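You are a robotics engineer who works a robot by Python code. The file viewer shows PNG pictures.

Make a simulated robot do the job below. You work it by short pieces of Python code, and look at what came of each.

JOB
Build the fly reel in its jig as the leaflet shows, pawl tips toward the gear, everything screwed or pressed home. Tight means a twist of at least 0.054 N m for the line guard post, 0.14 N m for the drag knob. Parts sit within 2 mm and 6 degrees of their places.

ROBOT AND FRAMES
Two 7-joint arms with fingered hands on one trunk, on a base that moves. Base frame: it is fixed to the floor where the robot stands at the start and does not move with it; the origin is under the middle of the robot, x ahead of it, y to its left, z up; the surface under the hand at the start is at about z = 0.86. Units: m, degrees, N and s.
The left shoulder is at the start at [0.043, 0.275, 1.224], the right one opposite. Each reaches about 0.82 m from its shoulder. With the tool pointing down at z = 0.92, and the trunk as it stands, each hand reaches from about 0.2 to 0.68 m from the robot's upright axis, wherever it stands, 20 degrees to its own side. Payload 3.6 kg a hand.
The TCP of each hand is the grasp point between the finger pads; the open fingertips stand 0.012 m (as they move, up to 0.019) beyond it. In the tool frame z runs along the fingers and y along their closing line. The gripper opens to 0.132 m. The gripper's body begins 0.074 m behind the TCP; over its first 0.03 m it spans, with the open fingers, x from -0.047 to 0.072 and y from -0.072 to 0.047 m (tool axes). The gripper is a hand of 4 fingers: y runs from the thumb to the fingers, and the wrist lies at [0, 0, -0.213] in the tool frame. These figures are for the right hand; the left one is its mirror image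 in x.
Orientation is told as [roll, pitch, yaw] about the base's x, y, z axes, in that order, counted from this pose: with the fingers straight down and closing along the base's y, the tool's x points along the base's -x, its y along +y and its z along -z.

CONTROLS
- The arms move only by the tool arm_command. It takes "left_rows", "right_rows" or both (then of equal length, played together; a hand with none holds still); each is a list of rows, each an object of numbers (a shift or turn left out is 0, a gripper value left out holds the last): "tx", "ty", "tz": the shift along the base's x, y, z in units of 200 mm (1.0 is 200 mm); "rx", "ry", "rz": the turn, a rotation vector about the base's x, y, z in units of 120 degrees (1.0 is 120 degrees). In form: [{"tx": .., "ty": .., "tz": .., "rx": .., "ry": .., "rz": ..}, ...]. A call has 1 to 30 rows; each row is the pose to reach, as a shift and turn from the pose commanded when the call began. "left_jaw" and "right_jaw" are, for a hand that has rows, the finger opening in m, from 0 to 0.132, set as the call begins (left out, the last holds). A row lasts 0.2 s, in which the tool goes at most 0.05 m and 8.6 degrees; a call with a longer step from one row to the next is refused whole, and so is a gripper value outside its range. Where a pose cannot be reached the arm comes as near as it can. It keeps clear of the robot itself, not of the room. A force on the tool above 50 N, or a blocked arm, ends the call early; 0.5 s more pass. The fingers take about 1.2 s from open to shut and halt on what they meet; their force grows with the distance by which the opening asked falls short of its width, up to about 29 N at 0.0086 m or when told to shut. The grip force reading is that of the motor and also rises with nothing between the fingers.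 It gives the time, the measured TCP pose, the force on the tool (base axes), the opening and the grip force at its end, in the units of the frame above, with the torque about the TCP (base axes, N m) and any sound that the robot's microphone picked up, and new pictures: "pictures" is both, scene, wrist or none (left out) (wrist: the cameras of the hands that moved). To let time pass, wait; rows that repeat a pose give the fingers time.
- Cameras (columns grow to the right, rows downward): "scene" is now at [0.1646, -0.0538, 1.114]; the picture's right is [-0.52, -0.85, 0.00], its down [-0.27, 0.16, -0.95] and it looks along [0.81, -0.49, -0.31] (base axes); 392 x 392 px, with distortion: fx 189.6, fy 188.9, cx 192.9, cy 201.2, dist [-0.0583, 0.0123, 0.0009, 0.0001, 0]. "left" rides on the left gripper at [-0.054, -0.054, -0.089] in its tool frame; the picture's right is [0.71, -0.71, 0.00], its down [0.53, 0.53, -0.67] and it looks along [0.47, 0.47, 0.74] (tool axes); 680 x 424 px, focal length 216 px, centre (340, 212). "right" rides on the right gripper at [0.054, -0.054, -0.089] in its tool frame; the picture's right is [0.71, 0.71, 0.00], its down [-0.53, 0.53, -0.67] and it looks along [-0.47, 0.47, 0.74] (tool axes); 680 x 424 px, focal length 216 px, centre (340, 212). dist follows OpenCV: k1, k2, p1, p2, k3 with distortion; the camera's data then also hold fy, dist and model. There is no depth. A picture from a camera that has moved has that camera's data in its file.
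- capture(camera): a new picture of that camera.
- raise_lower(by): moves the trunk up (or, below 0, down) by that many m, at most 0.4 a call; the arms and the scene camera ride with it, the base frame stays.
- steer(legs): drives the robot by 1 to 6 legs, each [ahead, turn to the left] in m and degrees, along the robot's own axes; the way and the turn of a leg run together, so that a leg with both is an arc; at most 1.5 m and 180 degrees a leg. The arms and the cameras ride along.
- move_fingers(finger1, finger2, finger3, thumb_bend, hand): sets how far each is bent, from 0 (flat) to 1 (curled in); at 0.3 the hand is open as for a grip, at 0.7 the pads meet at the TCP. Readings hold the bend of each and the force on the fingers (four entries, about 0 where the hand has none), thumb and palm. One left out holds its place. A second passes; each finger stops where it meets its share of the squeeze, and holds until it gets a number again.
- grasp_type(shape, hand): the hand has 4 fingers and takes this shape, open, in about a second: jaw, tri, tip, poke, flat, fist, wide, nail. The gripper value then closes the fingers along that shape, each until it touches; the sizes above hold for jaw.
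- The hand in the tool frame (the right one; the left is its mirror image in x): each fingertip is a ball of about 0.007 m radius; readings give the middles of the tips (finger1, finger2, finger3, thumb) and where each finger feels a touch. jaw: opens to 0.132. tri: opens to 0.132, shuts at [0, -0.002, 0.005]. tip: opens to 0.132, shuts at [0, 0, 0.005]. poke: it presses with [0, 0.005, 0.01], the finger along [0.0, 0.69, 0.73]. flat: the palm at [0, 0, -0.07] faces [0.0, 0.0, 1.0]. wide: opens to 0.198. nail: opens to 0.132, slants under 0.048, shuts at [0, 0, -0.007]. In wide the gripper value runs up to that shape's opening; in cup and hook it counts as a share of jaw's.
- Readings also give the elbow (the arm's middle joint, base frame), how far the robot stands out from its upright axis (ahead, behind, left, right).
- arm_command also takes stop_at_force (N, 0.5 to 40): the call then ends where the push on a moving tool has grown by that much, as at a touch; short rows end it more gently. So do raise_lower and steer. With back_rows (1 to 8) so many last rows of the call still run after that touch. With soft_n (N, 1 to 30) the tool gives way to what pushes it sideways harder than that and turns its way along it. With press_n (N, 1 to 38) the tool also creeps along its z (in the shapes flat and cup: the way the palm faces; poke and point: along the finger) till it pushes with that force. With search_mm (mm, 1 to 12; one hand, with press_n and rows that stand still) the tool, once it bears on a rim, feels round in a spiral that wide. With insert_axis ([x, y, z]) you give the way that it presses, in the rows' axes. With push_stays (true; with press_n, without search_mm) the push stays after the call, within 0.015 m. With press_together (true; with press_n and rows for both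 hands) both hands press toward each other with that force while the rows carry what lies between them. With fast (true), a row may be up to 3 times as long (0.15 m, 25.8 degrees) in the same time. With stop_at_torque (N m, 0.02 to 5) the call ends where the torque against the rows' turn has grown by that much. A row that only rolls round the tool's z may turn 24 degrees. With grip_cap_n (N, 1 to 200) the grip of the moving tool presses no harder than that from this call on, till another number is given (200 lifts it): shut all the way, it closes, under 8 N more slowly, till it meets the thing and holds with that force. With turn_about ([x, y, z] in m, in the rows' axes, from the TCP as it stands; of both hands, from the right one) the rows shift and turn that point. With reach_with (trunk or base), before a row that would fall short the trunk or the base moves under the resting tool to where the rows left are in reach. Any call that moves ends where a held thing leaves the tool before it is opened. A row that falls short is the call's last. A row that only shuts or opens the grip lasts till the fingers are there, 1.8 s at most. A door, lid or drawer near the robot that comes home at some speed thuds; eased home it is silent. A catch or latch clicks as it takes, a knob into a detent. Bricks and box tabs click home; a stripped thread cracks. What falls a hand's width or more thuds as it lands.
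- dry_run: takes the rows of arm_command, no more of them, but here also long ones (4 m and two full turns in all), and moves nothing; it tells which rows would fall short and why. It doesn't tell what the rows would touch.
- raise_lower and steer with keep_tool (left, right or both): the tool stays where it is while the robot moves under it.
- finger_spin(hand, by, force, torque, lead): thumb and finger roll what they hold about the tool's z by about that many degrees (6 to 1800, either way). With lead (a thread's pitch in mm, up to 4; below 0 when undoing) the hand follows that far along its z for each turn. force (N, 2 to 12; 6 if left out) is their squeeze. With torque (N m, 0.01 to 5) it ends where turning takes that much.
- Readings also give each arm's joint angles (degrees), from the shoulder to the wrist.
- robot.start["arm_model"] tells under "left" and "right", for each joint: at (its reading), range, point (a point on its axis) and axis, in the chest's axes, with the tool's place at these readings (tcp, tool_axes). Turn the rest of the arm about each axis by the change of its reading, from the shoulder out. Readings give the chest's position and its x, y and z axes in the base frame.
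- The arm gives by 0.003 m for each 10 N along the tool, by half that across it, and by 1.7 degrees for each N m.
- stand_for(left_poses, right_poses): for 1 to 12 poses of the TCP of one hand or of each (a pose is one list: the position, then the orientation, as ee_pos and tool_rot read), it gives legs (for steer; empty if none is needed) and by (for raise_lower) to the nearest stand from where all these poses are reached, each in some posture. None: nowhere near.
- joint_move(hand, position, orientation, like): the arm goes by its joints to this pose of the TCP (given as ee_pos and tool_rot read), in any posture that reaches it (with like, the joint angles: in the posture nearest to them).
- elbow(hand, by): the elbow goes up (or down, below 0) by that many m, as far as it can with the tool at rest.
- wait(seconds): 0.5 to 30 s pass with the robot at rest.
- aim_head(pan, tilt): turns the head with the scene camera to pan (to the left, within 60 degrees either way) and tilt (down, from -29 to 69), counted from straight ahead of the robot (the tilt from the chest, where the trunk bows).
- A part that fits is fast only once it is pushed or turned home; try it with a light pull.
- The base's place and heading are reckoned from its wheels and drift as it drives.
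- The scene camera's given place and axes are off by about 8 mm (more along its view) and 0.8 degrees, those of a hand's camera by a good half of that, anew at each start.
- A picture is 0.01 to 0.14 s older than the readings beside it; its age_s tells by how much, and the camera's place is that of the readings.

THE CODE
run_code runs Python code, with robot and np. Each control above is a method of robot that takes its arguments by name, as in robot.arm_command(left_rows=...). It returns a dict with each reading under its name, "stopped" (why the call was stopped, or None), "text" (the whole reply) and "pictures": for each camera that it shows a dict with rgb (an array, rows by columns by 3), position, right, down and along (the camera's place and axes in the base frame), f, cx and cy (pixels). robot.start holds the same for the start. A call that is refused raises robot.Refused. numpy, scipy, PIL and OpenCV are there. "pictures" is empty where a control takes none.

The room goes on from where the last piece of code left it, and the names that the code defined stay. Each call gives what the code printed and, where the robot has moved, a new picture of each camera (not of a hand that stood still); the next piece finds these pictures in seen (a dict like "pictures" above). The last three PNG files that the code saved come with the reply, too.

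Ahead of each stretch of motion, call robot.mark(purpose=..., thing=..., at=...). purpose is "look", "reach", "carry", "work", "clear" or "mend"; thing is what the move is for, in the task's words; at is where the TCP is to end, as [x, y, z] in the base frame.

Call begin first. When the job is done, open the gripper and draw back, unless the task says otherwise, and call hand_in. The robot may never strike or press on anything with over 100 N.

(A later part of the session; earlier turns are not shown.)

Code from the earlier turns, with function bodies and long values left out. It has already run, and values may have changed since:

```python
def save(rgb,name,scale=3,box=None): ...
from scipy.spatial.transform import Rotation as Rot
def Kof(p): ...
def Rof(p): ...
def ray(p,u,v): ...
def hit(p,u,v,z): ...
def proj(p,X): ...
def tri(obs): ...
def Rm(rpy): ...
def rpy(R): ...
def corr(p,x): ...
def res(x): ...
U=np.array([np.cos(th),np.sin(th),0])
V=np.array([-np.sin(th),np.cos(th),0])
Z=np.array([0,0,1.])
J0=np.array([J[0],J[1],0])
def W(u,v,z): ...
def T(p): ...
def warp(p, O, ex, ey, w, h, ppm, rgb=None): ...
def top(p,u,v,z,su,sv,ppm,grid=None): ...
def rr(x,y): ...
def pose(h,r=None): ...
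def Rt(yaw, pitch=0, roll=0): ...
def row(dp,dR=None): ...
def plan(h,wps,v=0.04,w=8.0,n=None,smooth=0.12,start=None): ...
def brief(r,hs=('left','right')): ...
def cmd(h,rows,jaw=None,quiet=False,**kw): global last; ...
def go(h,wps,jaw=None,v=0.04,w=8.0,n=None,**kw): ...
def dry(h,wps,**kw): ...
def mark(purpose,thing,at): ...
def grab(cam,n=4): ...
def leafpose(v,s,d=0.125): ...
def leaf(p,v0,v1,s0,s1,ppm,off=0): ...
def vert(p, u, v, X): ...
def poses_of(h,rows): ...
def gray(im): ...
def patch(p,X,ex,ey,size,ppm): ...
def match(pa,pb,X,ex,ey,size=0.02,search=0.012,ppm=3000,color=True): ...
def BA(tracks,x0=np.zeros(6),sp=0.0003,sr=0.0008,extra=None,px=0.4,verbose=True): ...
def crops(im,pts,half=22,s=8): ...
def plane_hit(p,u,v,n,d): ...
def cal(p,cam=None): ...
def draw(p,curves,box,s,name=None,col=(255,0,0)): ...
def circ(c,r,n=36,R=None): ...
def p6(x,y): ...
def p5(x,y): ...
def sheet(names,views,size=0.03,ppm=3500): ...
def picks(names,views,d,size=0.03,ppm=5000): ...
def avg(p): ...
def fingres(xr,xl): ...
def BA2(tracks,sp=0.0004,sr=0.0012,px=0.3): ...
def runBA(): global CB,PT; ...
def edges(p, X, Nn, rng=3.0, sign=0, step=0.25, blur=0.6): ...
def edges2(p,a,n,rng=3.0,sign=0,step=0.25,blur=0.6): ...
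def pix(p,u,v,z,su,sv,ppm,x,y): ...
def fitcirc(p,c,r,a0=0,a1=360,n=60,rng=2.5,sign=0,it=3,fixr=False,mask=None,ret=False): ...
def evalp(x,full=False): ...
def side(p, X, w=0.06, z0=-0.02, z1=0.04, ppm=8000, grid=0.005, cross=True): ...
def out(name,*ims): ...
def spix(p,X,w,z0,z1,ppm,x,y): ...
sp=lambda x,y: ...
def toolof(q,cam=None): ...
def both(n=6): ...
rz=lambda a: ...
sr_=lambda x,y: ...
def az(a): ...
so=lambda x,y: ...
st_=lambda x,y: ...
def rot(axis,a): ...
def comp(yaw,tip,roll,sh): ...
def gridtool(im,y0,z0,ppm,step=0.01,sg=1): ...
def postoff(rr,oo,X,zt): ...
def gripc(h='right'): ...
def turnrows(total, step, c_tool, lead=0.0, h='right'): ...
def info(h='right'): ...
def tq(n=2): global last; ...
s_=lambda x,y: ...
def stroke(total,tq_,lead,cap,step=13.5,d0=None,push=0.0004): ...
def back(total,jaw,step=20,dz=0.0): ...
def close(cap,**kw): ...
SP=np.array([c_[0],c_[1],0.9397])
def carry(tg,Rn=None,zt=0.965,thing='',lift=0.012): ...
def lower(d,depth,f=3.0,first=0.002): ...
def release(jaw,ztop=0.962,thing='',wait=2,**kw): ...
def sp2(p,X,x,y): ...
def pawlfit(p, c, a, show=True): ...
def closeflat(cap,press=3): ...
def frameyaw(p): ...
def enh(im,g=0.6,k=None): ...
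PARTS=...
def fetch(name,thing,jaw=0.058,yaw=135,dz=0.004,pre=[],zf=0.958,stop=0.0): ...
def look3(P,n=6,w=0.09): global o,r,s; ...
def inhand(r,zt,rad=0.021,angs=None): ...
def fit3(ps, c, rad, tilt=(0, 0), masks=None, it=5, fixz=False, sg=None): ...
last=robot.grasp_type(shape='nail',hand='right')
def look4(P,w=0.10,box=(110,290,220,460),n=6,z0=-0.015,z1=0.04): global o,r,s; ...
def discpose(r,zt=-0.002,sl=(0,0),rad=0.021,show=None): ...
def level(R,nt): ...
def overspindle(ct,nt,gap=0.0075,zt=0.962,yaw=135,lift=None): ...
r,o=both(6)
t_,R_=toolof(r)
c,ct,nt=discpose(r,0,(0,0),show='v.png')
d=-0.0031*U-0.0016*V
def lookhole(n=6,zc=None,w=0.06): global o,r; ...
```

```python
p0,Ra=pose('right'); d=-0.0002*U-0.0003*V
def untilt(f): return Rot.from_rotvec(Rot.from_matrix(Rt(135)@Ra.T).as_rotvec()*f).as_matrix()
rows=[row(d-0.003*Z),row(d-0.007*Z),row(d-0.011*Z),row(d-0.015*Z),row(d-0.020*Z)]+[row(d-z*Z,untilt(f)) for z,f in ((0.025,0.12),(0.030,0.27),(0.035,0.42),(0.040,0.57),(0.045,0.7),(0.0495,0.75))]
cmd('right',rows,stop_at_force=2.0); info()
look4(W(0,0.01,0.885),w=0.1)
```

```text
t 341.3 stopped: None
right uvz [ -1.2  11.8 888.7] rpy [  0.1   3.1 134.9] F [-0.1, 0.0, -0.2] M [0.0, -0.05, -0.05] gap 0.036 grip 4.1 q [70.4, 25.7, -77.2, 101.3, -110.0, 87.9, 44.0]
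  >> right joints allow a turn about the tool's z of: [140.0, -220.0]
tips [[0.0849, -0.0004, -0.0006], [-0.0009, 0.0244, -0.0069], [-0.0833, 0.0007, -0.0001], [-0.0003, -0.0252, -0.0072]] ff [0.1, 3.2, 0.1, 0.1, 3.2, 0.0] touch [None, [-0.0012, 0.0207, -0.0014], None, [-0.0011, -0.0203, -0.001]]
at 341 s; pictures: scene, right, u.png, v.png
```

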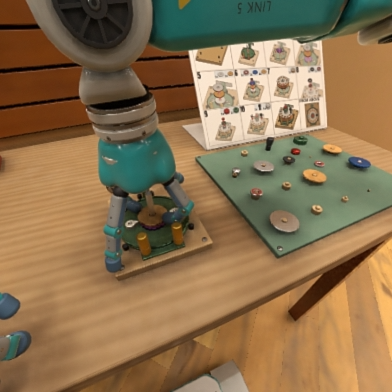

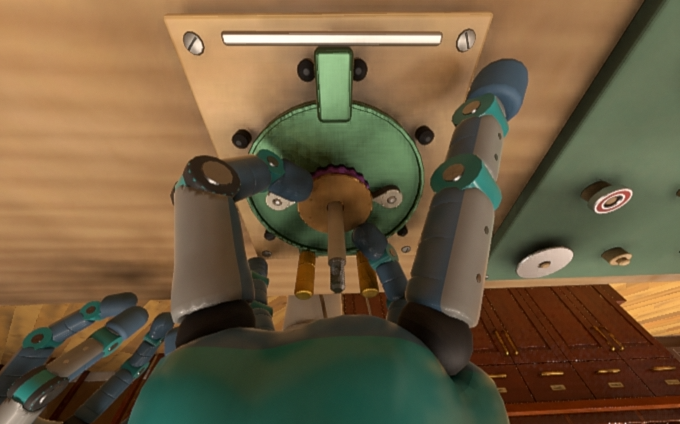

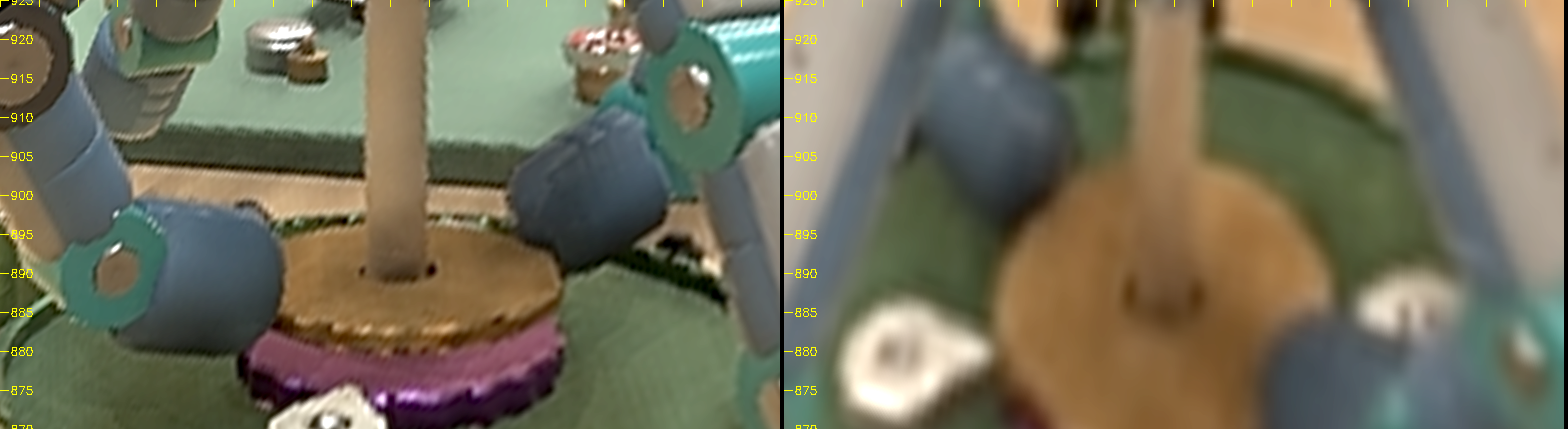

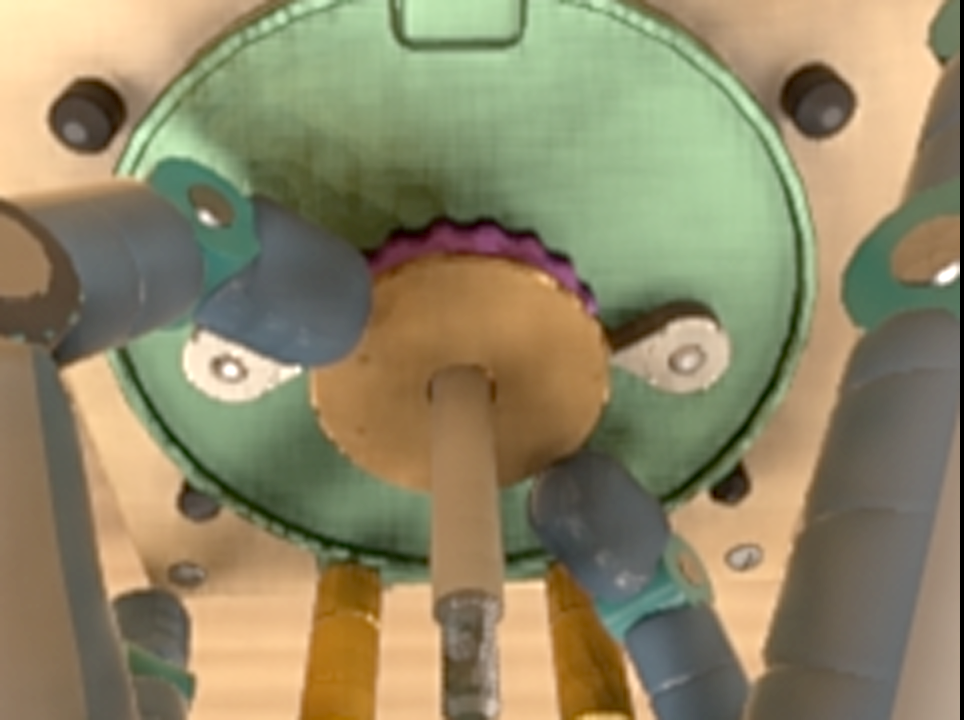

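```python
p0,Ra=pose('right')
cmd('right',[row(-0.002*Z,untilt(0.6)),row(-0.0035*Z,untilt(1))]); info()
def letgo(thing,jaw=0.048,ztop=0.958):
    p0,Ra=pose('right'); H=ztop-p0[2]; mark('clear',thing,p0+H*Z)
    zs=[0.0003]*2+[0.003]+list(np.linspace(0.003,H,max(1,int(np.ceil((H-0.003)/0.022)))+1)[1:])
    cmd('right',[row(z*Z) for z in zs],jaw=jaw); info()
    if last['stopped']:
        p1,_=pose('right'); go('right',[(p1+0.003*Z,None,0.003),(p0+H*Z,None,0.022)],jaw=jaw)
letgo('first cork washer')
r,o=both(6); s=cal(grab('scene',8))
out('t.png',enh(side(o,W(0,0.01,0.885),w=0.1,z0=-0.02,z1=0.02,ppm=9000,grid=0.002,cross=False),0.8),top(r,0.0,0.01,0.883,0.11,0.11,6000,0.01))
out('u.png',top(s,0.02,-0.30,0.879,0.36,0.42,2500,0.02))
```

```text
t 342.1 stopped: None
right uvz [ -0.6  10.3 886.5] rpy [ -0.1   0.  135.4] F [0.1, 0.6, -0.2] M [0.02, 0.05, -0.02] gap 0.036 grip 4.2 q [69.2, 26.7, -76.2, 100.6, -108.6, 85.9, 41.1]
  >> right joints allow a turn about the tool's z of: [150.0, -210.0]
tips [[0.0849, -0.0004, -0.0006], [-0.0009, 0.0244, -0.0069], [-0.0833, 0.0007, -0.0001], [-0.0003, -0.0252, -0.0072]] ff [0.0, 3.3, 0.0, 0.1, 3.0, 0.0] touch [None, [-0.0016, 0.0211, -0.0011], None, [-0.0009, -0.0197, -0.0014]]
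t 344.6 stopped: None
right uvz [ -1.7  10.7 957.7] rpy [ -0.1   0.1 135.3] F [-0.9, 0.3, -0.5] M [-0.06, 0.02, 0.04] gap 0.0484 grip 0.2 q [75.1, 29.2, -70.5, 105.1, -101.0, 91.9, 43.5]
  >> right joints allow a turn about the tool's z of: [130.0, -210.0]
tips [[0.095, 0.0, -0.0076], [-0.0001, 0.0313, -0.0068], [-0.0941, -0.0001, -0.008], [-0.0006, -0.0311, -0.0068]] ff [0.0, 0.0, 0.0, 0.0, 0.0, 0.0] touch None
at 345 s; pictures: scene, right, t.png, u.png
```

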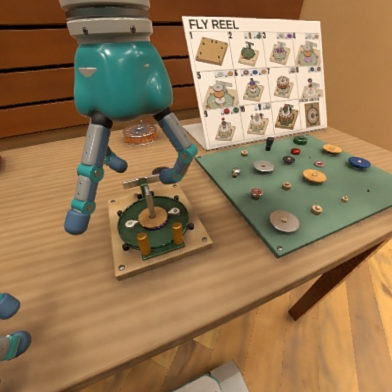

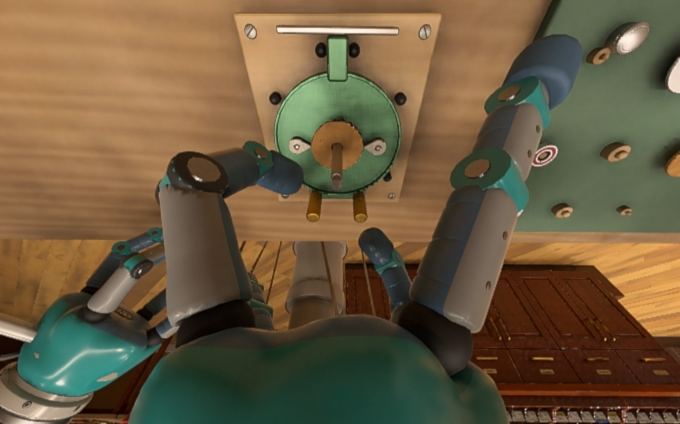

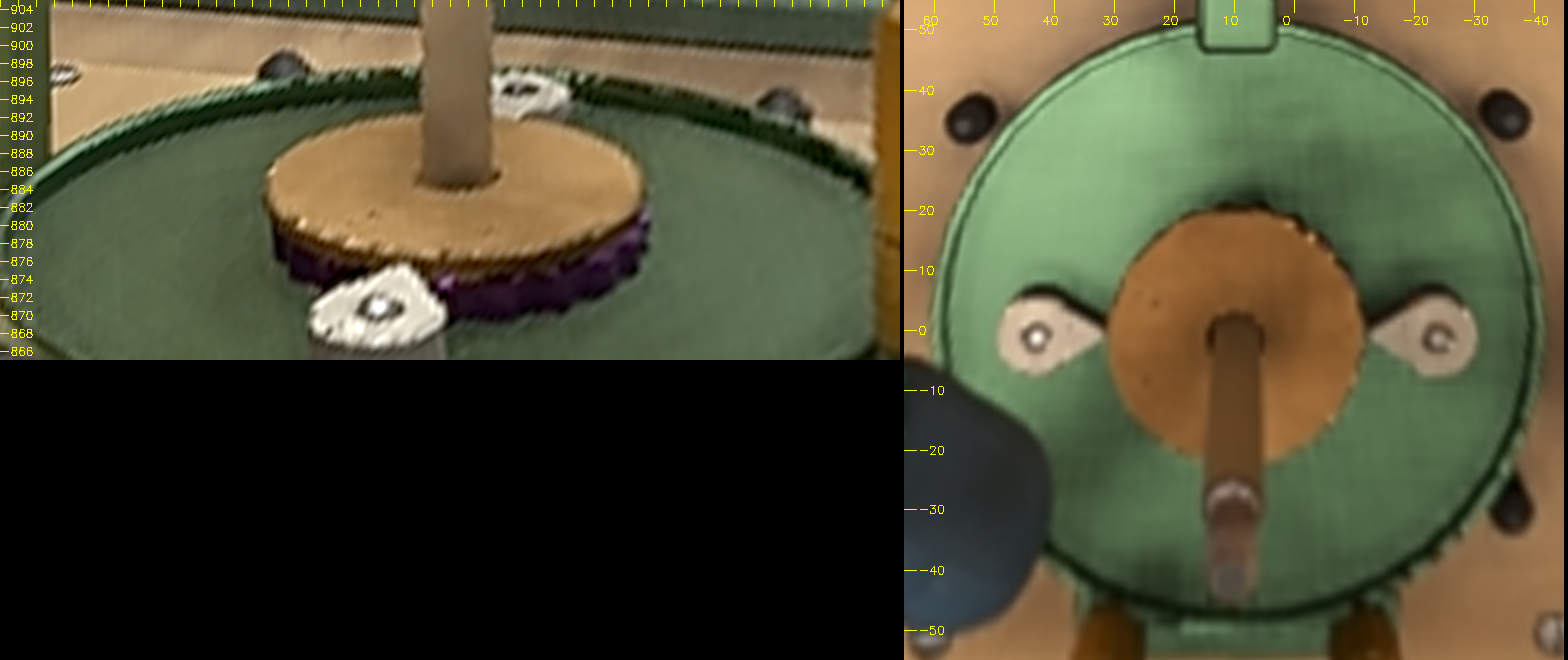

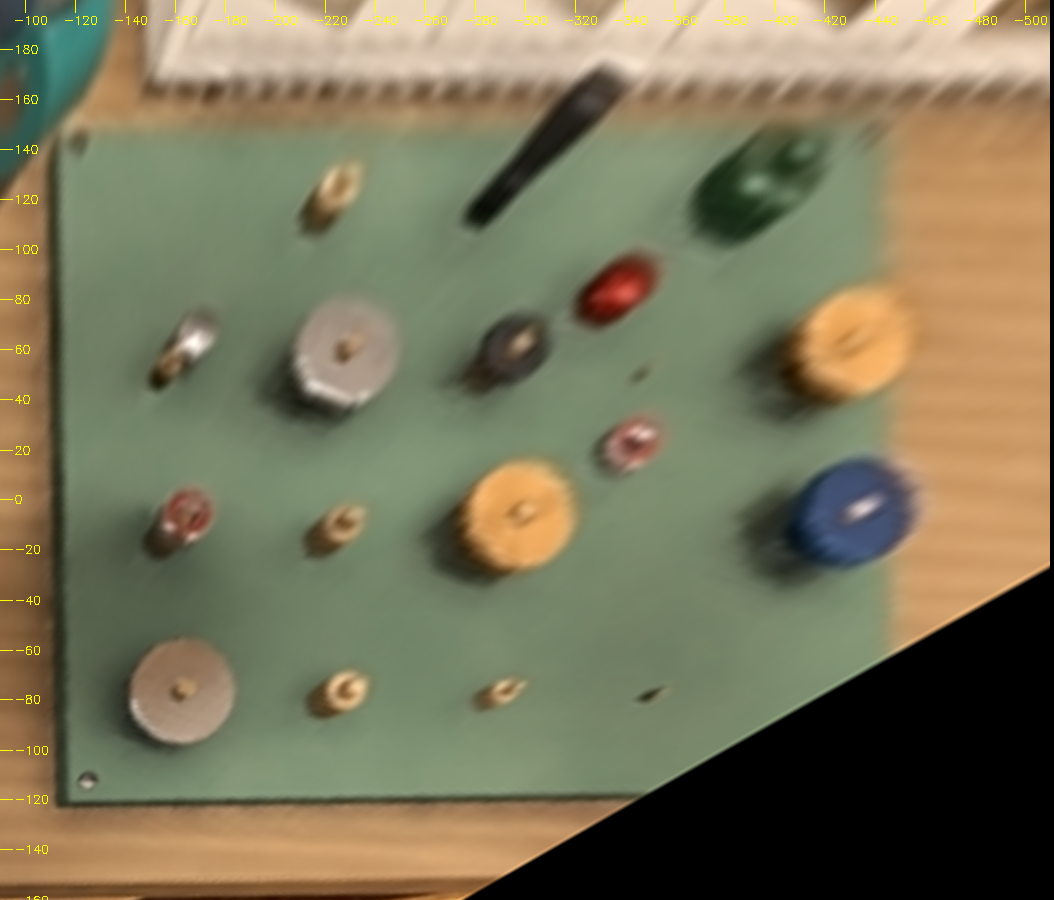

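```python
OBS={'steelA':(-.0746,-.1645,.021,.879),'steelB':(.0623,-.2316,.021,.879),'corkB':(-.0054,-.3,.021,.88),'corkC':(.0636,-.4359,.021,.88),'blue':(-.0043,-.4364,.021,.8804),'washer':(.0627,-.2998,.013,.88),
'bearA':(-.0061,-.1641,.01,.882),'bearB':(.0303,-.3572,.01,.8736),'cap':(.09,-.349,.01,.878),'knob':(.13,-.407,.017,.886),'handle':(.131,-.3,.008,.902),'cw':(.069,-.172,.009,.88),
'leaf':None}
PEGS=[(u,v,r_,.8815) for u,v,r_ in ((.131,-.232,.0075),(.063,-.164,.005),(-.006,-.232,.0075),(-.074,-.2326,.0075),(-.075,-.3,.005),(-.075,-.368,.002),(.063,-.368,.002),(-.0746,-.1645,.0075),(.0623,-.2316,.0075),(-.0054,-.3,.0075),(.0636,-.4359,.0075),(-.0043,-.4364,.0075),(.0627,-.2998,.0075),(-.0061,-.1641,.0065))]
def seg(a,b,n=6): return [np.array(a)*(1-f)+np.array(b)*f for f in np.linspace(0,1,n)]
def nailpts(op=0.048):
    e=op/2+0.007; pts=[]
    for sg in (1,-1):
        for q in seg((e,-.007),(e+.021,-.012))+seg((e+.021,-.012),(e+.031,-.037)): pts.append((0,sg*q[0],q[1]))
        for q in seg((.095,-.0075),(.09,-.03))+seg((.084,0),(.086,-.025))+seg((.09,-.004),(.088,-.027)): pts.append((sg*q[0],0,q[1]))
    return np.array(pts)
def clearance(c,ztcp,yaw,gone,pts,rad=0.0095):
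    X=np.array([T(W(c[0],c[1],ztcp-0.0015)+Rt(yaw)@q) for q in pts]); best=(1,'')
    L=[(k,v_) for k,v_ in OBS.items() if v_ and k not in gone]+[('peg',p_) for p_ in PEGS if np.hypot(p_[0]-c[0],p_[1]-c[1])>0.003]
    for k,(u,v,r_,zt) in L:
        d=np.hypot(np.clip(np.hypot(X[:,0]-u,X[:,1]-v)-r_,0,None),np.clip(X[:,2]-zt,0,None)).min()-rad
        best=min(best,(d,k))
    dj=np.sqrt(np.clip(abs(X[:,0]-.007)-.073,0,None)**2+np.clip(abs(X[:,1]-.01)-.063,0,None)**2+np.clip(X[:,2]-.883,0,None)**2).min()-rad
    best=min(best,(dj,'jig'),((.197-X[:,0]).min()-rad,'leaf'))
    return best
gone=[]
for k in ['steelA','corkB','steelB','corkC','blue','bearA','bearB','washer']:
    gone.append(k); op=0.048 if OBS[k][2]>.02 else 2*OBS[k][2]+.01
    res=[(y,)+clearance(OBS[k],0.8785 if k!='bearB' else 0.871,y,gone,nailpts(op)) for y in range(45,226,5)]
    print(k,[(y,round(d*1000)) for y,d,n in res if d>0.003] or sorted(res,key=lambda x:-x[1])[:4])
```

```text
steelA [(45, 27), (50, 26), (55, 21), (60, 17), (65, 13), (70, 9), (75, 5), (105, 5), (110, 8), (115, 12), (120, 9), (150, 7), (155, 15), (160, 11), (165, 6), (195, 5), (200, 10), (205, 14), (210, 18), (215, 23), (220, 27), (225, 27)]
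corkB [(70, 7), (75, 4), (105, 3), (110, 4), (165, 3), (200, 8), (205, 3)]
steelB [(60, 8), (65, 14), (70, 9), (75, 3), (110, 8), (115, 13), (120, 6), (150, 5), (155, 4), (195, 3), (200, 6), (205, 10), (210, 9)]
corkC [(45, 5), (50, 11), (55, 9), (135, 4), (140, 8), (145, 13), (150, 12), (155, 6), (225, 5)]
blue [(100, 4), (105, 7), (110, 10), (115, 14), (120, 16), (125, 8), (145, 4), (150, 13), (155, 19), (160, 14), (165, 9), (170, 4), (190, 3), (195, 8), (200, 13), (205, 19), (210, 14), (215, 6)]
bearA [(60, 8), (65, 16), (70, 12), (75, 9), (80, 4), (100, 4), (105, 8), (110, 12), (115, 16), (120, 9), (150, 7), (155, 9), (190, 3), (195, 8), (200, 13), (205, 16), (210, 9)]
bearB [(45, 4), (135, 5), (170, 7), (175, 9), (180, 3), (195, 6), (200, 9), (205, 5), (210, 3), (215, 6), (220, 7), (225, 4)]
washer [(60, 8), (65, 13), (70, 9), (75, 5), (105, 5), (110, 9), (115, 8), (120, 5), (150, 8), (155, 15), (160, 13), (165, 8), (190, 3), (195, 3)]
at 345 s; pictures: none, as the robot has not moved
```

```python
def above(name,thing,yaw,jaw=0.048,z=0.891,zf=0.957,pre=[]):
    global r,cD,t_,R_
    P=W(*PARTS[name]); tg=P.copy(); tg[2]=z; p0,Ra=pose('right'); dirn=(P-p0)*[1,1,0]; L=np.linalg.norm(dirn); dirn/=L
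    mark('reach',thing,[P[0],P[1],0.8785])
    m=p0+min(0.1,0.55*L)*dirn; m[2]=zf; a=P-0.02*dirn; a[2]=0.925; b=tg+0.014*Z
    rows=plan('right',list(pre)+[(m,None,0.04),(a,Rt(yaw)),(b,None,0.02),(tg,None,0.008)],v=0.045); rows+=[rows[-1]]*1
    cmd('right',rows,jaw=jaw); info()
def seepart(name,rad=0.021,show='t.png'):
    global r,cD,t_,R_
    r=cal(grab('right',5)); t_,R_=toolof(r); P=W(*PARTS[name])
    ay=np.degrees(np.arctan2(R_[:,1]@V,R_[:,1]@U)); an=np.arange(0,360,4.); a=(an-ay)%360
    # far half and both flanks of the top edge; the thumb's side is left out
    use=an[(a>-1)&((a<130)|(a>215))&~((a>345)|(a<18))]
    cD,r_,e_=fitcirc(r,P,rad,a0=use,sign=0,rng=4,it=5)
    print('part',T(cD)*1000,'r',round(r_*1000,2),'res',round(e_,2),'tool',T(t_)*1000,'d',T(J0+(cD-t_))*1000)
    uv=proj(r,cD)[0].astype(int); box=np.array([uv[0]-60,uv[1]-50,uv[0]+60,uv[1]+50]); out(show,enh(draw(r,[circ(cD,r_,72),[cD]],box,7),0.8))
above('steelA','first steel washer',115); seepart('steelA')
```

```text
t 346.8 stopped: None
right uvz [ -72.2 -165.1  891.1] rpy [  0.5  -0.1 115. ] F [-0.3, 0.1, 0.8] M [-0.02, 0.0, 0.01] gap 0.0484 grip 0.0 q [54.5, 59.7, -71.6, 131.8, -112.0, 84.5, 57.8]
  >> right joints allow a turn about the tool's z of: [130.0, -240.0]
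tips [[0.095, 0.0, -0.0076], [-0.0001, 0.0313, -0.0068], [-0.0941, -0.0001, -0.008], [-0.0006, -0.0311, -0.0068]] ff [0.0, 0.1, 0.0, 0.1, 0.0, 0.1] touch None
part [ -73.6521 -165.5782  879.    ] r 20.83 res 0.13 tool [ -72.6042 -164.7579  891.2111] d [ -1.0479  -0.8203 -12.2111]
at 347 s; pictures: scene, right, t.png
```

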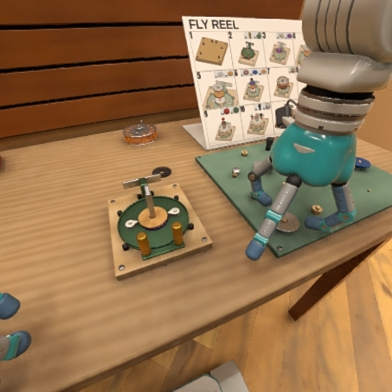

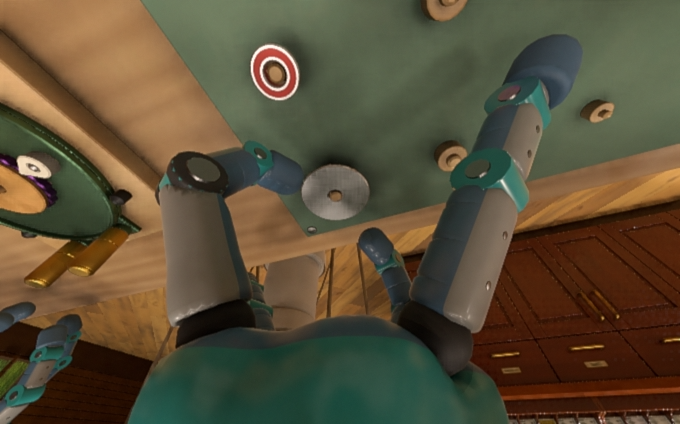

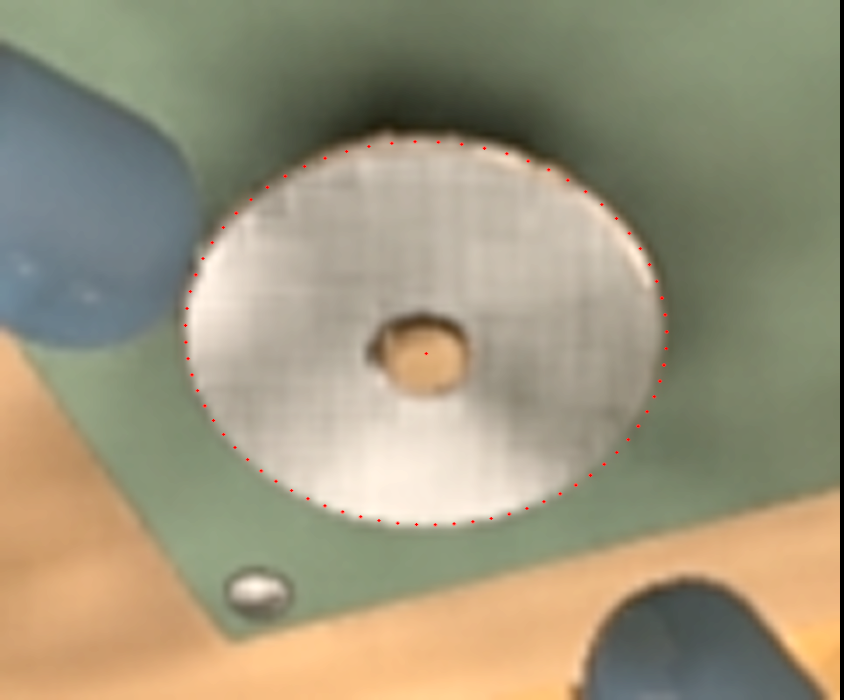

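```python
def sink(z=0.8783):
    zz=(t_[2]+pose('right')[0][2])/2; d=(cD-t_)*[1,1,0]; H=zz-z
    cmd('right',[row(d*0.8-0.35*H*Z),row(d-0.75*H*Z),row(d-H*Z),row(d-H*Z)]); info()
sink()
seepart('steelA')
o=cal(grab('left',6)); out('u.png',enh(side(o,cD,w=0.1,z0=-0.015,z1=0.025,ppm=9000,grid=0.002,cross=False),0.8))
```

```text
t 347.8 stopped: None
right uvz [ -74.5 -165.2  877.9] rpy [  0.4   0.  115.1] F [-0.1, -0.4, 0.0] M [0.02, -0.01, 0.02] gap 0.0484 grip 0.2 q [53.0, 59.0, -72.7, 130.8, -114.3, 83.6, 57.4]
  >> right joints allow a turn about the tool's z of: [130.0, -240.0]
tips [[0.095, 0.0, -0.0076], [-0.0001, 0.0313, -0.0068], [-0.0941, -0.0001, -0.008], [-0.0006, -0.0311, -0.0068]] ff [0.0, 0.0, 0.0, 0.0, 0.0, 0.0] touch None
part [ -74.9211 -165.1381  879.    ] r 21.01 res 0.15 tool [ -75.0844 -165.0363  877.9256] d [ 0.1633 -0.1018  1.0744]
at 348 s; pictures: scene, right, t.png, u.png
```

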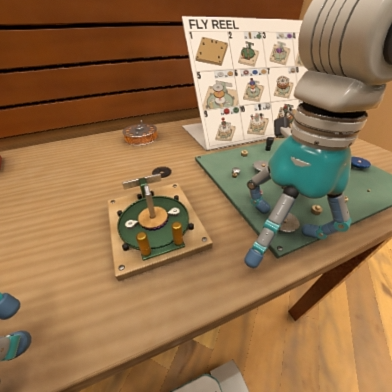

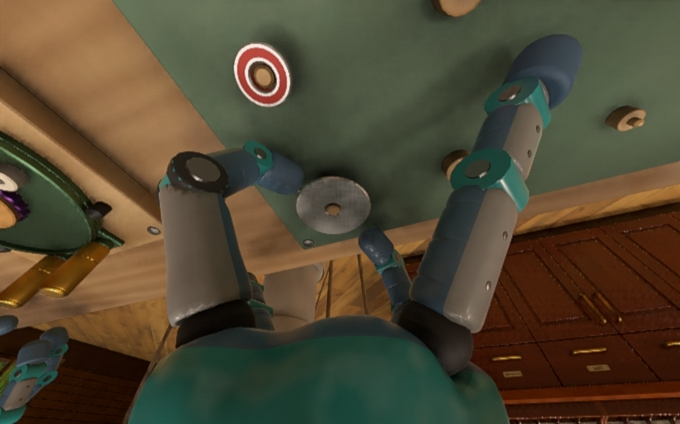

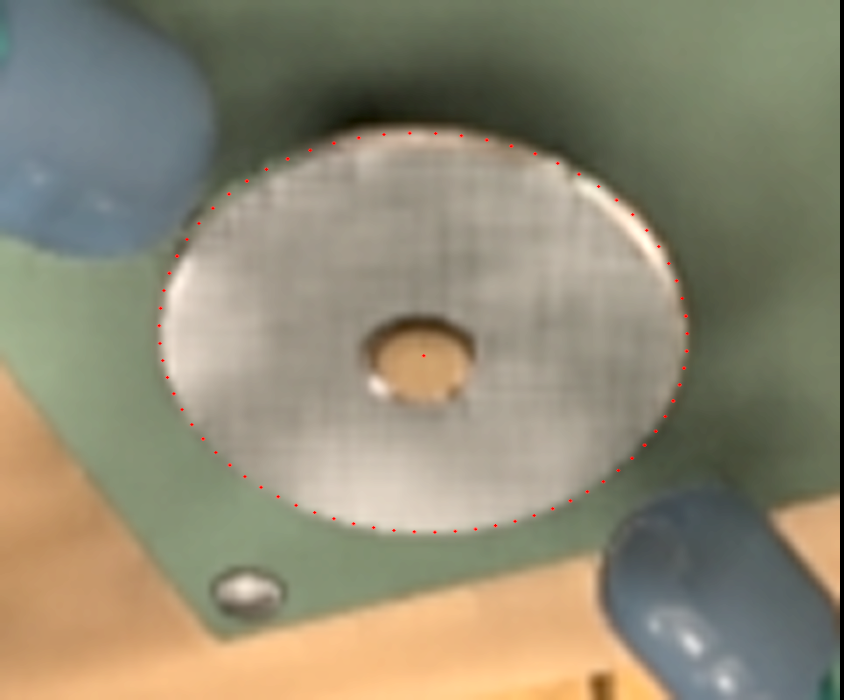

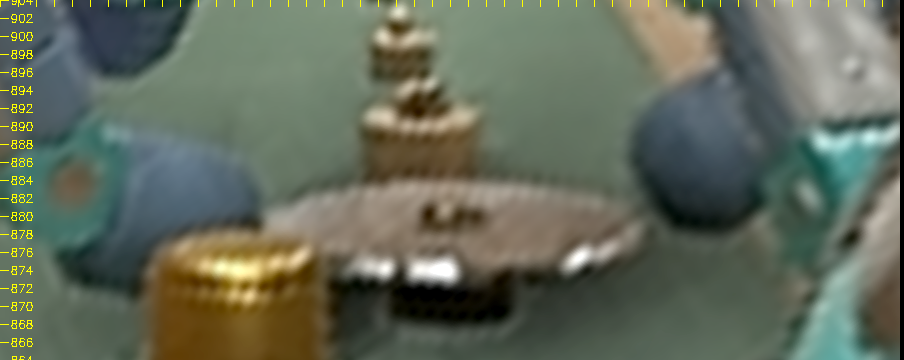

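```python
def pinch(thing,jaw=0.031,cap=4,zl=0.016):
    global r,c,ct,nt
    cmd('right',[row(0*Z),row(0*Z),row(0.0004*Z)],jaw=jaw,grip_cap_n=cap); info()
    ff=last['right_finger forces']
    if min(ff[1],ff[4])<1.5:
        cmd('right',[row(0*Z)]*2); info(); ff=last['right_finger forces']
    if min(ff[1],ff[4])>=1.5:
        mark('carry',thing,[SP[0],SP[1],0.89])
        cmd('right',[row(z*zl*Z) for z in (0.15,0.5,1)]); info()
    r=cal(grab('right',6))
pinch('first steel washer'); c,ct,nt=discpose(r,0,(0,0),show='t.png')
```

```text
t 349.1 stopped: None
right uvz [ -74.9 -165.   878.7] rpy [  0.3  -0.1 115.1] F [0.3, 0.7, -0.2] M [-0.02, 0.02, -0.01] gap 0.037 grip 4.1 q [53.1, 59.2, -72.6, 131.0, -114.3, 83.6, 57.4]
  >> right joints allow a turn about the tool's z of: [130.0, -240.0]
tips [[0.0883, 0.0, -0.0027], [0.0006, 0.0246, -0.0069], [-0.0874, -0.0003, -0.0032], [-0.0007, -0.0254, -0.0067]] ff [0.0, 3.0, 0.0, 0.0, 3.9, 0.1] touch [None, [-0.003, 0.0218, -0.0014], None, [0.0018, -0.021, -0.0004]]
t 350.0 stopped: None
right uvz [ -75.8 -164.3  894.7] rpy [  0.3  -0.1 115.1] F [0.1, -0.7, 0.0] M [-0.02, 0.04, 0.02] gap 0.0366 grip 4.5 q [54.4, 60.1, -71.2, 132.6, -111.9, 84.9, 58.1]
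  >> right joints allow a turn about the tool's z of: [130.0, -240.0]
tips [[0.0831, 0.0004, 0.0], [0.0006, 0.0246, -0.0069], [-0.0844, -0.0002, -0.0001], [-0.0007, -0.0254, -0.0067]] ff [0.1, 3.4, 0.0, 0.0, 3.5, 0.1] touch [None, [-0.0031, 0.0205, -0.0011], None, [0.0017, -0.0204, 0.0003]]
centre [ -76.954  -165.6081  894.5564] tilt 2.4 high az 179 res 0.12
in tool [-0.0477  0.8982  0.1844] normal [ 0.017 -0.033 -0.999]
at 350 s; pictures: scene, right, t.png
```

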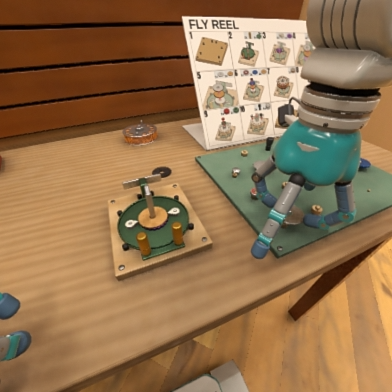

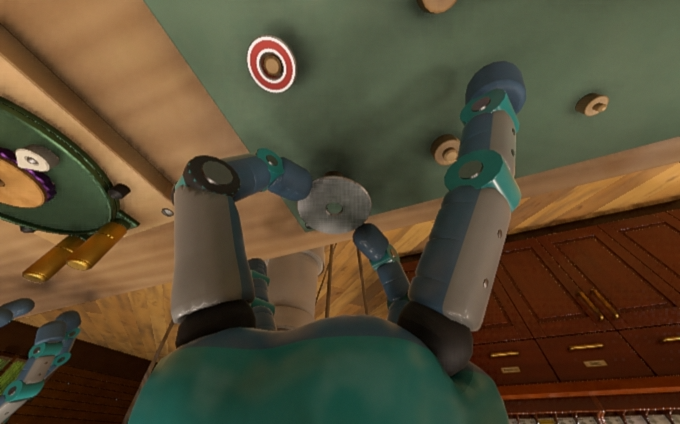

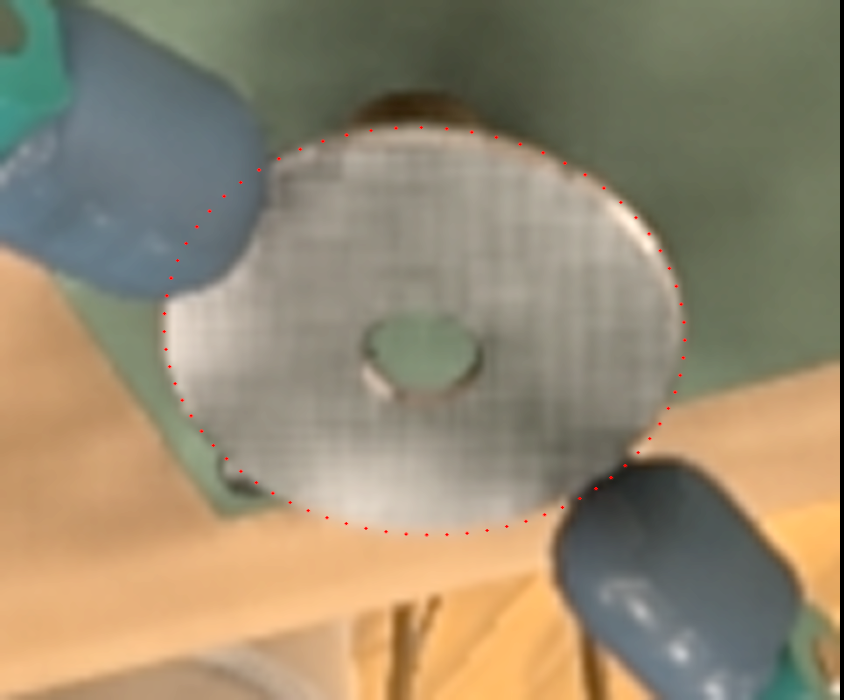

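```python
SP=W(0.0,0.0098,0.9397)
def seespindle(rad=0.021,zt=0.0):
    global r,o,c,ct,nt,t_,R_
    r,o=both(6); t_,R_=toolof(r); print('tool',T(t_)*1000)
    c,ct,nt=discpose(r,zt,(0,0),rad)
    out('t.png',enh(side(o,SP,w=0.06,z0=-0.022,z1=0.016,ppm=13000,grid=0.002),0.8),enh(top(r,0.0,0.01,c[2],0.025,0.025,24000,0.002),0.7))
overspindle(np.array([0,0.0006,0.0]),np.array([0,0,-1.]),gap=0.0065); seespindle()
```

```text
every row is in reach
t 352.5 stopped: None
right uvz [  1.6   9.1 947.1] rpy [  0.1  -0.2 134.8] F [-0.6, -0.4, -0.5] M [0.02, -0.03, -0.02] gap 0.0366 grip 3.9 q [73.8, 28.8, -71.3, 103.7, -102.3, 91.0, 42.8]
  >> right joints allow a turn about the tool's z of: [140.0, -210.0]
tips [[0.0831, 0.0004, 0.0], [0.0006, 0.0246, -0.0069], [-0.0844, -0.0002, -0.0001], [-0.0007, -0.0254, -0.0067]] ff [0.0, 3.3, 0.0, 0.0, 3.2, 0.0] touch [None, [-0.0028, 0.021, -0.0011], None, [0.002, -0.0206, -0.0003]]
tool [  1.7384   9.5239 946.9933]
centre [  0.5207   8.713  946.0677] tilt 2.6 high az 143 res 0.15
in tool [-0.2805  1.4338  0.9287] normal [ 0.043 -0.005 -0.999]
at 353 s; pictures: scene, right, t.png
```

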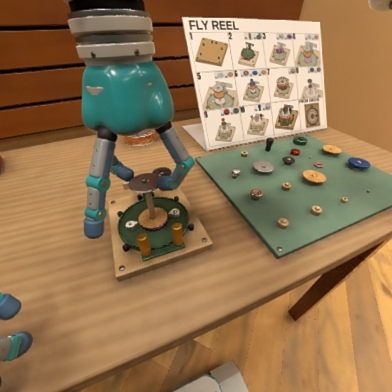

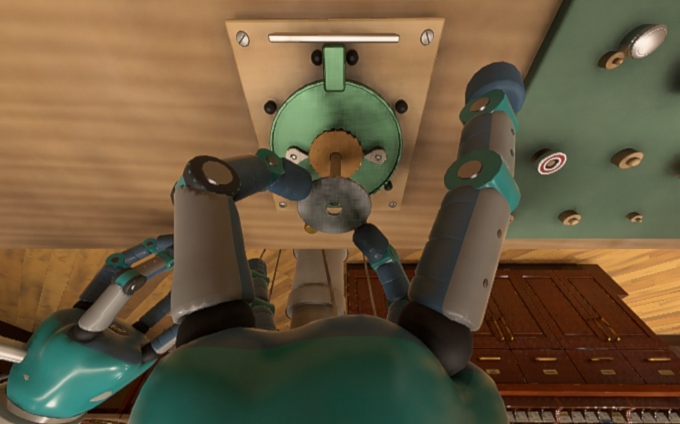

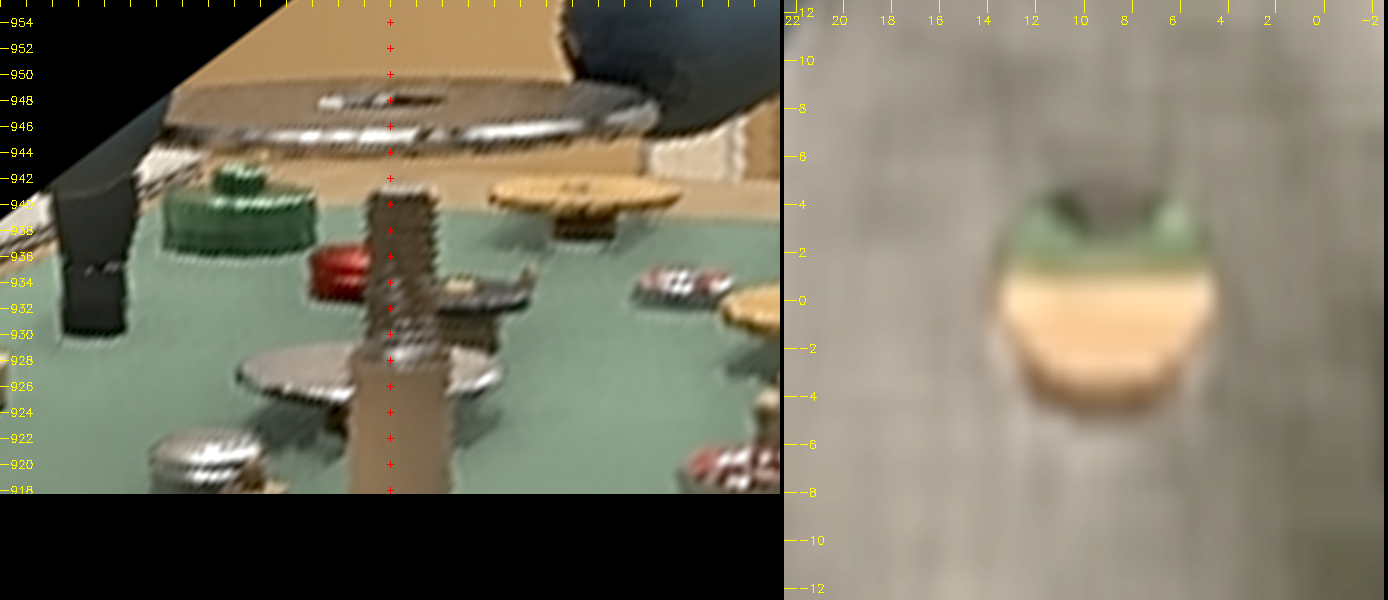

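```python
def onthread(du,dv,H=0.0075):
    d=du*1e-3*U+dv*1e-3*V
    cmd('right',[row(d*0.8-0.001*Z),row(d-0.004*Z),row(d-H*Z),row(d-H*Z)],stop_at_force=2.0); info(); lookhole()
onthread(-1.4,-0.2)
```

```text
t 353.7 stopped: None
right uvz [ -0.2   9.7 938.3] rpy [  0.1  -0.2 134.8] F [0.1, 0.9, 0.1] M [-0.02, -0.05, 0.05] gap 0.0361 grip 4.0 q [73.0, 28.7, -72.0, 103.8, -103.2, 90.4, 42.9]
  >> right joints allow a turn about the tool's z of: [140.0, -210.0]
tips [[0.0831, 0.0004, 0.0], [0.0003, 0.0259, -0.0056], [-0.0844, -0.0002, -0.0001], [-0.0007, -0.0235, -0.0076]] ff [0.0, 2.9, 0.0, 0.0, 3.3, 0.0] touch [None, [-0.0043, 0.0222, -0.0003], None, [0.0023, -0.0201, -0.0011]]
tool [  0.0236   9.9284 938.6301]
at 354 s; pictures: scene, right, t.png
```

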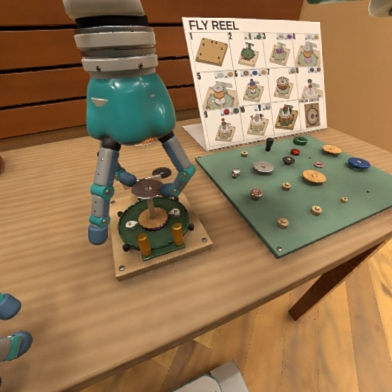

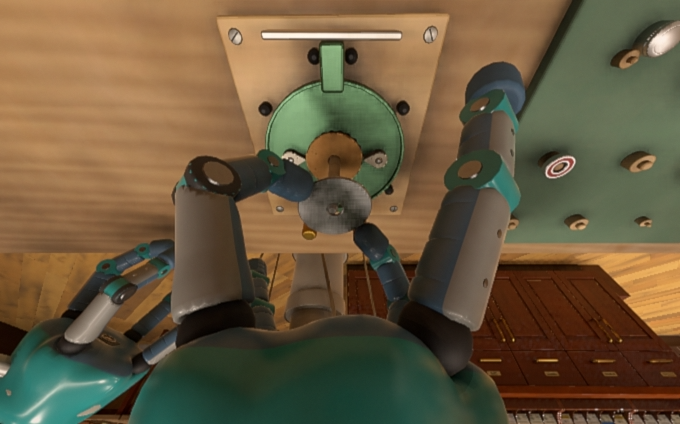

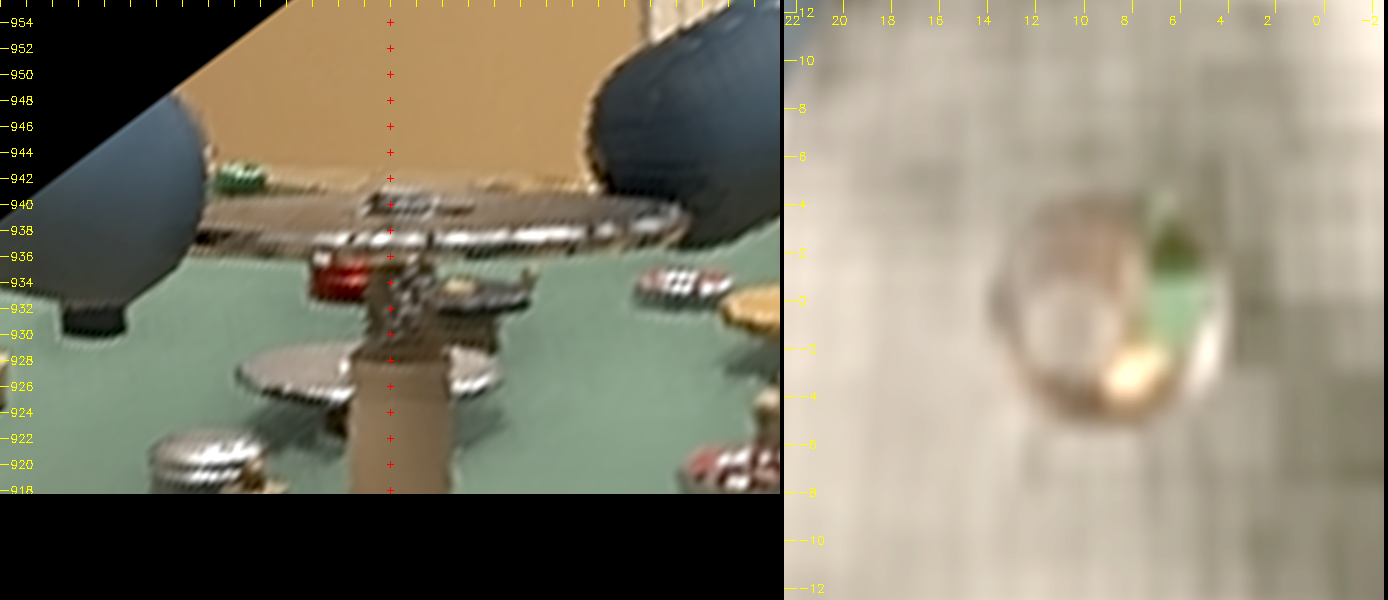

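```python
def slide(du,dv,zend,f=1.5):
    p0,_=pose('right'); d=du*1e-3*U+dv*1e-3*V; H=p0[2]-zend
    zs=[0.001,0.004,0.007,0.009,0.011,0.013,0.016]; zs=[z for z in zs if z<H]; zs+=list(np.linspace(zs[-1],H,max(1,int(np.ceil((H-zs[-1])/0.005)))+1)[1:])
    cmd('right',[row(d*(0.7 if i==0 else 1)-z*Z) for i,z in enumerate(zs)],stop_at_force=f); info()
slide(0.8,1.3,0.887)
look4(W(0,0.01,0.885),w=0.1)
```

```text
t 355.7 stopped: stopped in row 8 (right hand): the held thing left the tool; the commanded pose is now the measured one
right uvz [ -0.2  10.8 925. ] rpy [  0.1  -0.2 134.8] F [0.6, -0.3, -0.2] M [0.01, -0.01, -0.01] gap 0.029 grip 4.1 q [72.0, 27.9, -73.1, 102.6, -104.6, 89.2, 42.4]
  >> right joints allow a turn about the tool's z of: [140.0, -210.0]
  >> stopped in row 8 (right hand): the held thing left the tool; the commanded pose is now the measured one
tips [[0.0921, -0.0001, -0.0057], [0.0001, 0.0192, -0.007], [-0.0924, -0.0006, -0.0046], [-0.0001, -0.0212, -0.0081]] ff [0.0, 0.0, 0.1, 0.0, 0.0, 0.0] touch None
at 356 s; pictures: scene, right, u.png, v.png
```

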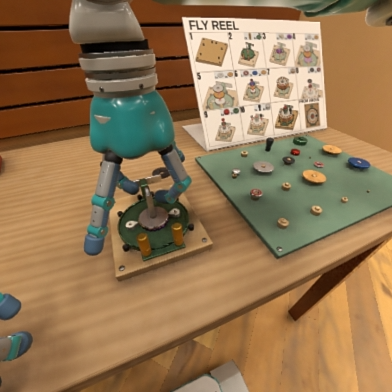

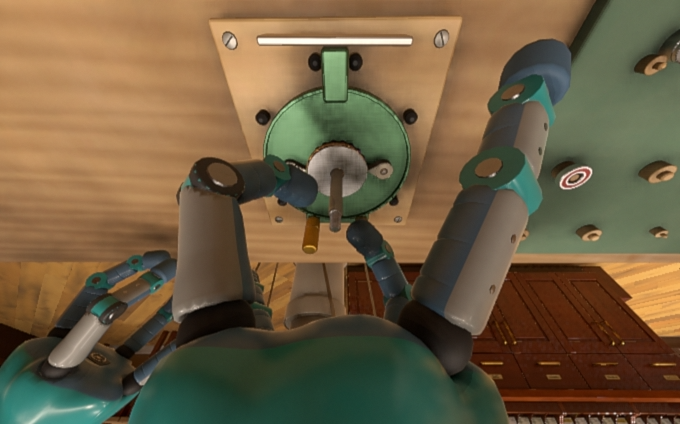

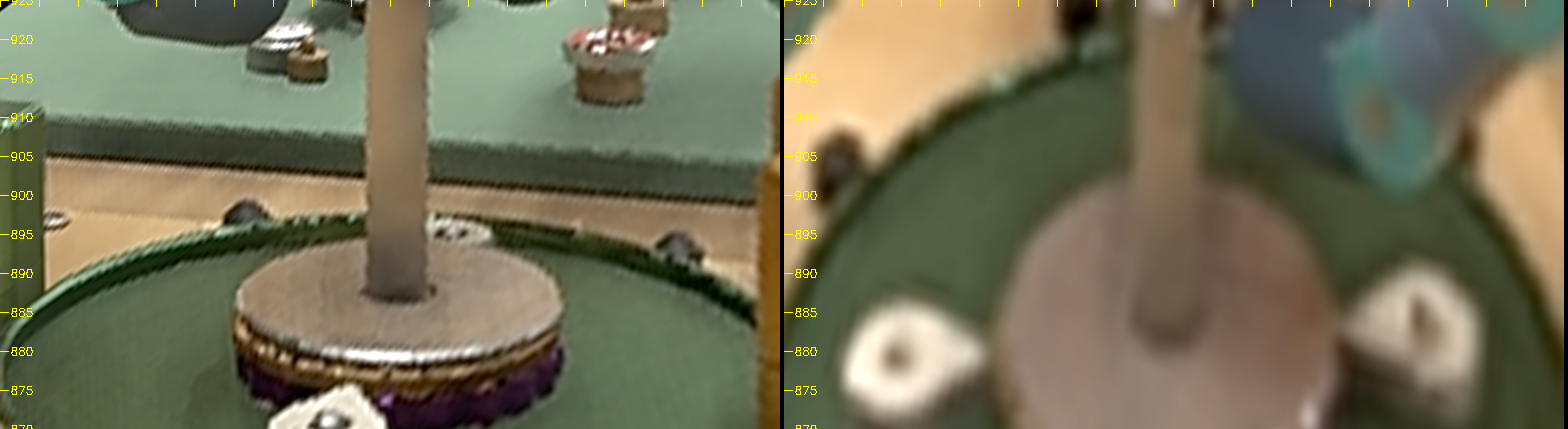

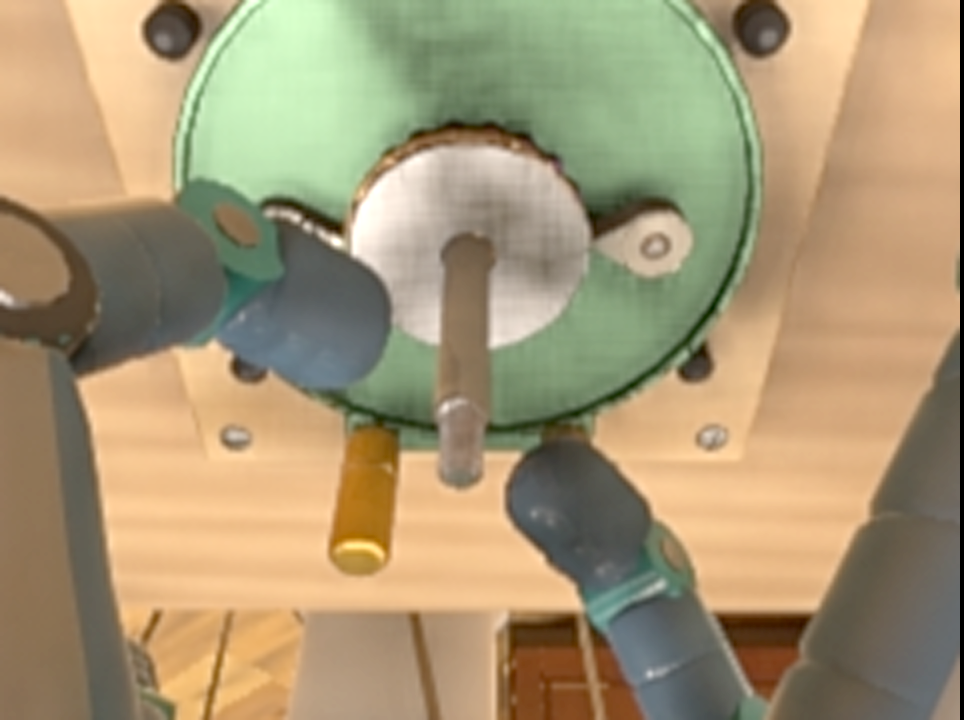

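```python
pawlfit(r,W(-0.0005,-0.0235,0.883),90); pawlfit(o,W(-0.0005,0.0425,0.883),270)
p0,_=pose('right')
above('corkB','second cork washer',70,pre=[(p0+0.012*Z,None,0.012),(p0+0.03*Z,None,0.02)]); seepart('corkB')
```

```text
pawl [ -1.0187 -23.7043 883.    ] az 89.7 scale 0.994 n 42 res 0.09
pawl [ -0.1294  40.4994 883.    ] az 271.7 scale 1.027 n 45 res 0.09
t 359.3 stopped: None
right uvz [  -4.8 -301.   891.3] rpy [ 0.1  0.  70.1] F [-0.4, -0.6, 0.1] M [-0.01, -0.01, 0.0] gap 0.0493 grip 0.0 q [46.7, 75.9, -62.7, 116.2, -103.6, 75.6, 71.0]
  >> right joints allow a turn about the tool's z of: [100.0, -240.0]
tips [[0.094, 0.0, -0.0081], [0.0, 0.0309, -0.0064], [-0.0958, -0.0006, -0.0086], [-0.0003, -0.0311, -0.0066]] ff [0.0, 0.0, 0.0, 0.0, 0.1, 0.1] touch None
part [  -6.3588 -300.4707  879.8   ] r 21.08 res 0.1 tool [  -4.5575 -301.1426  890.759 ] d [ -1.8012   0.6719 -10.959 ]
at 359 s; pictures: scene, right, t.png
```

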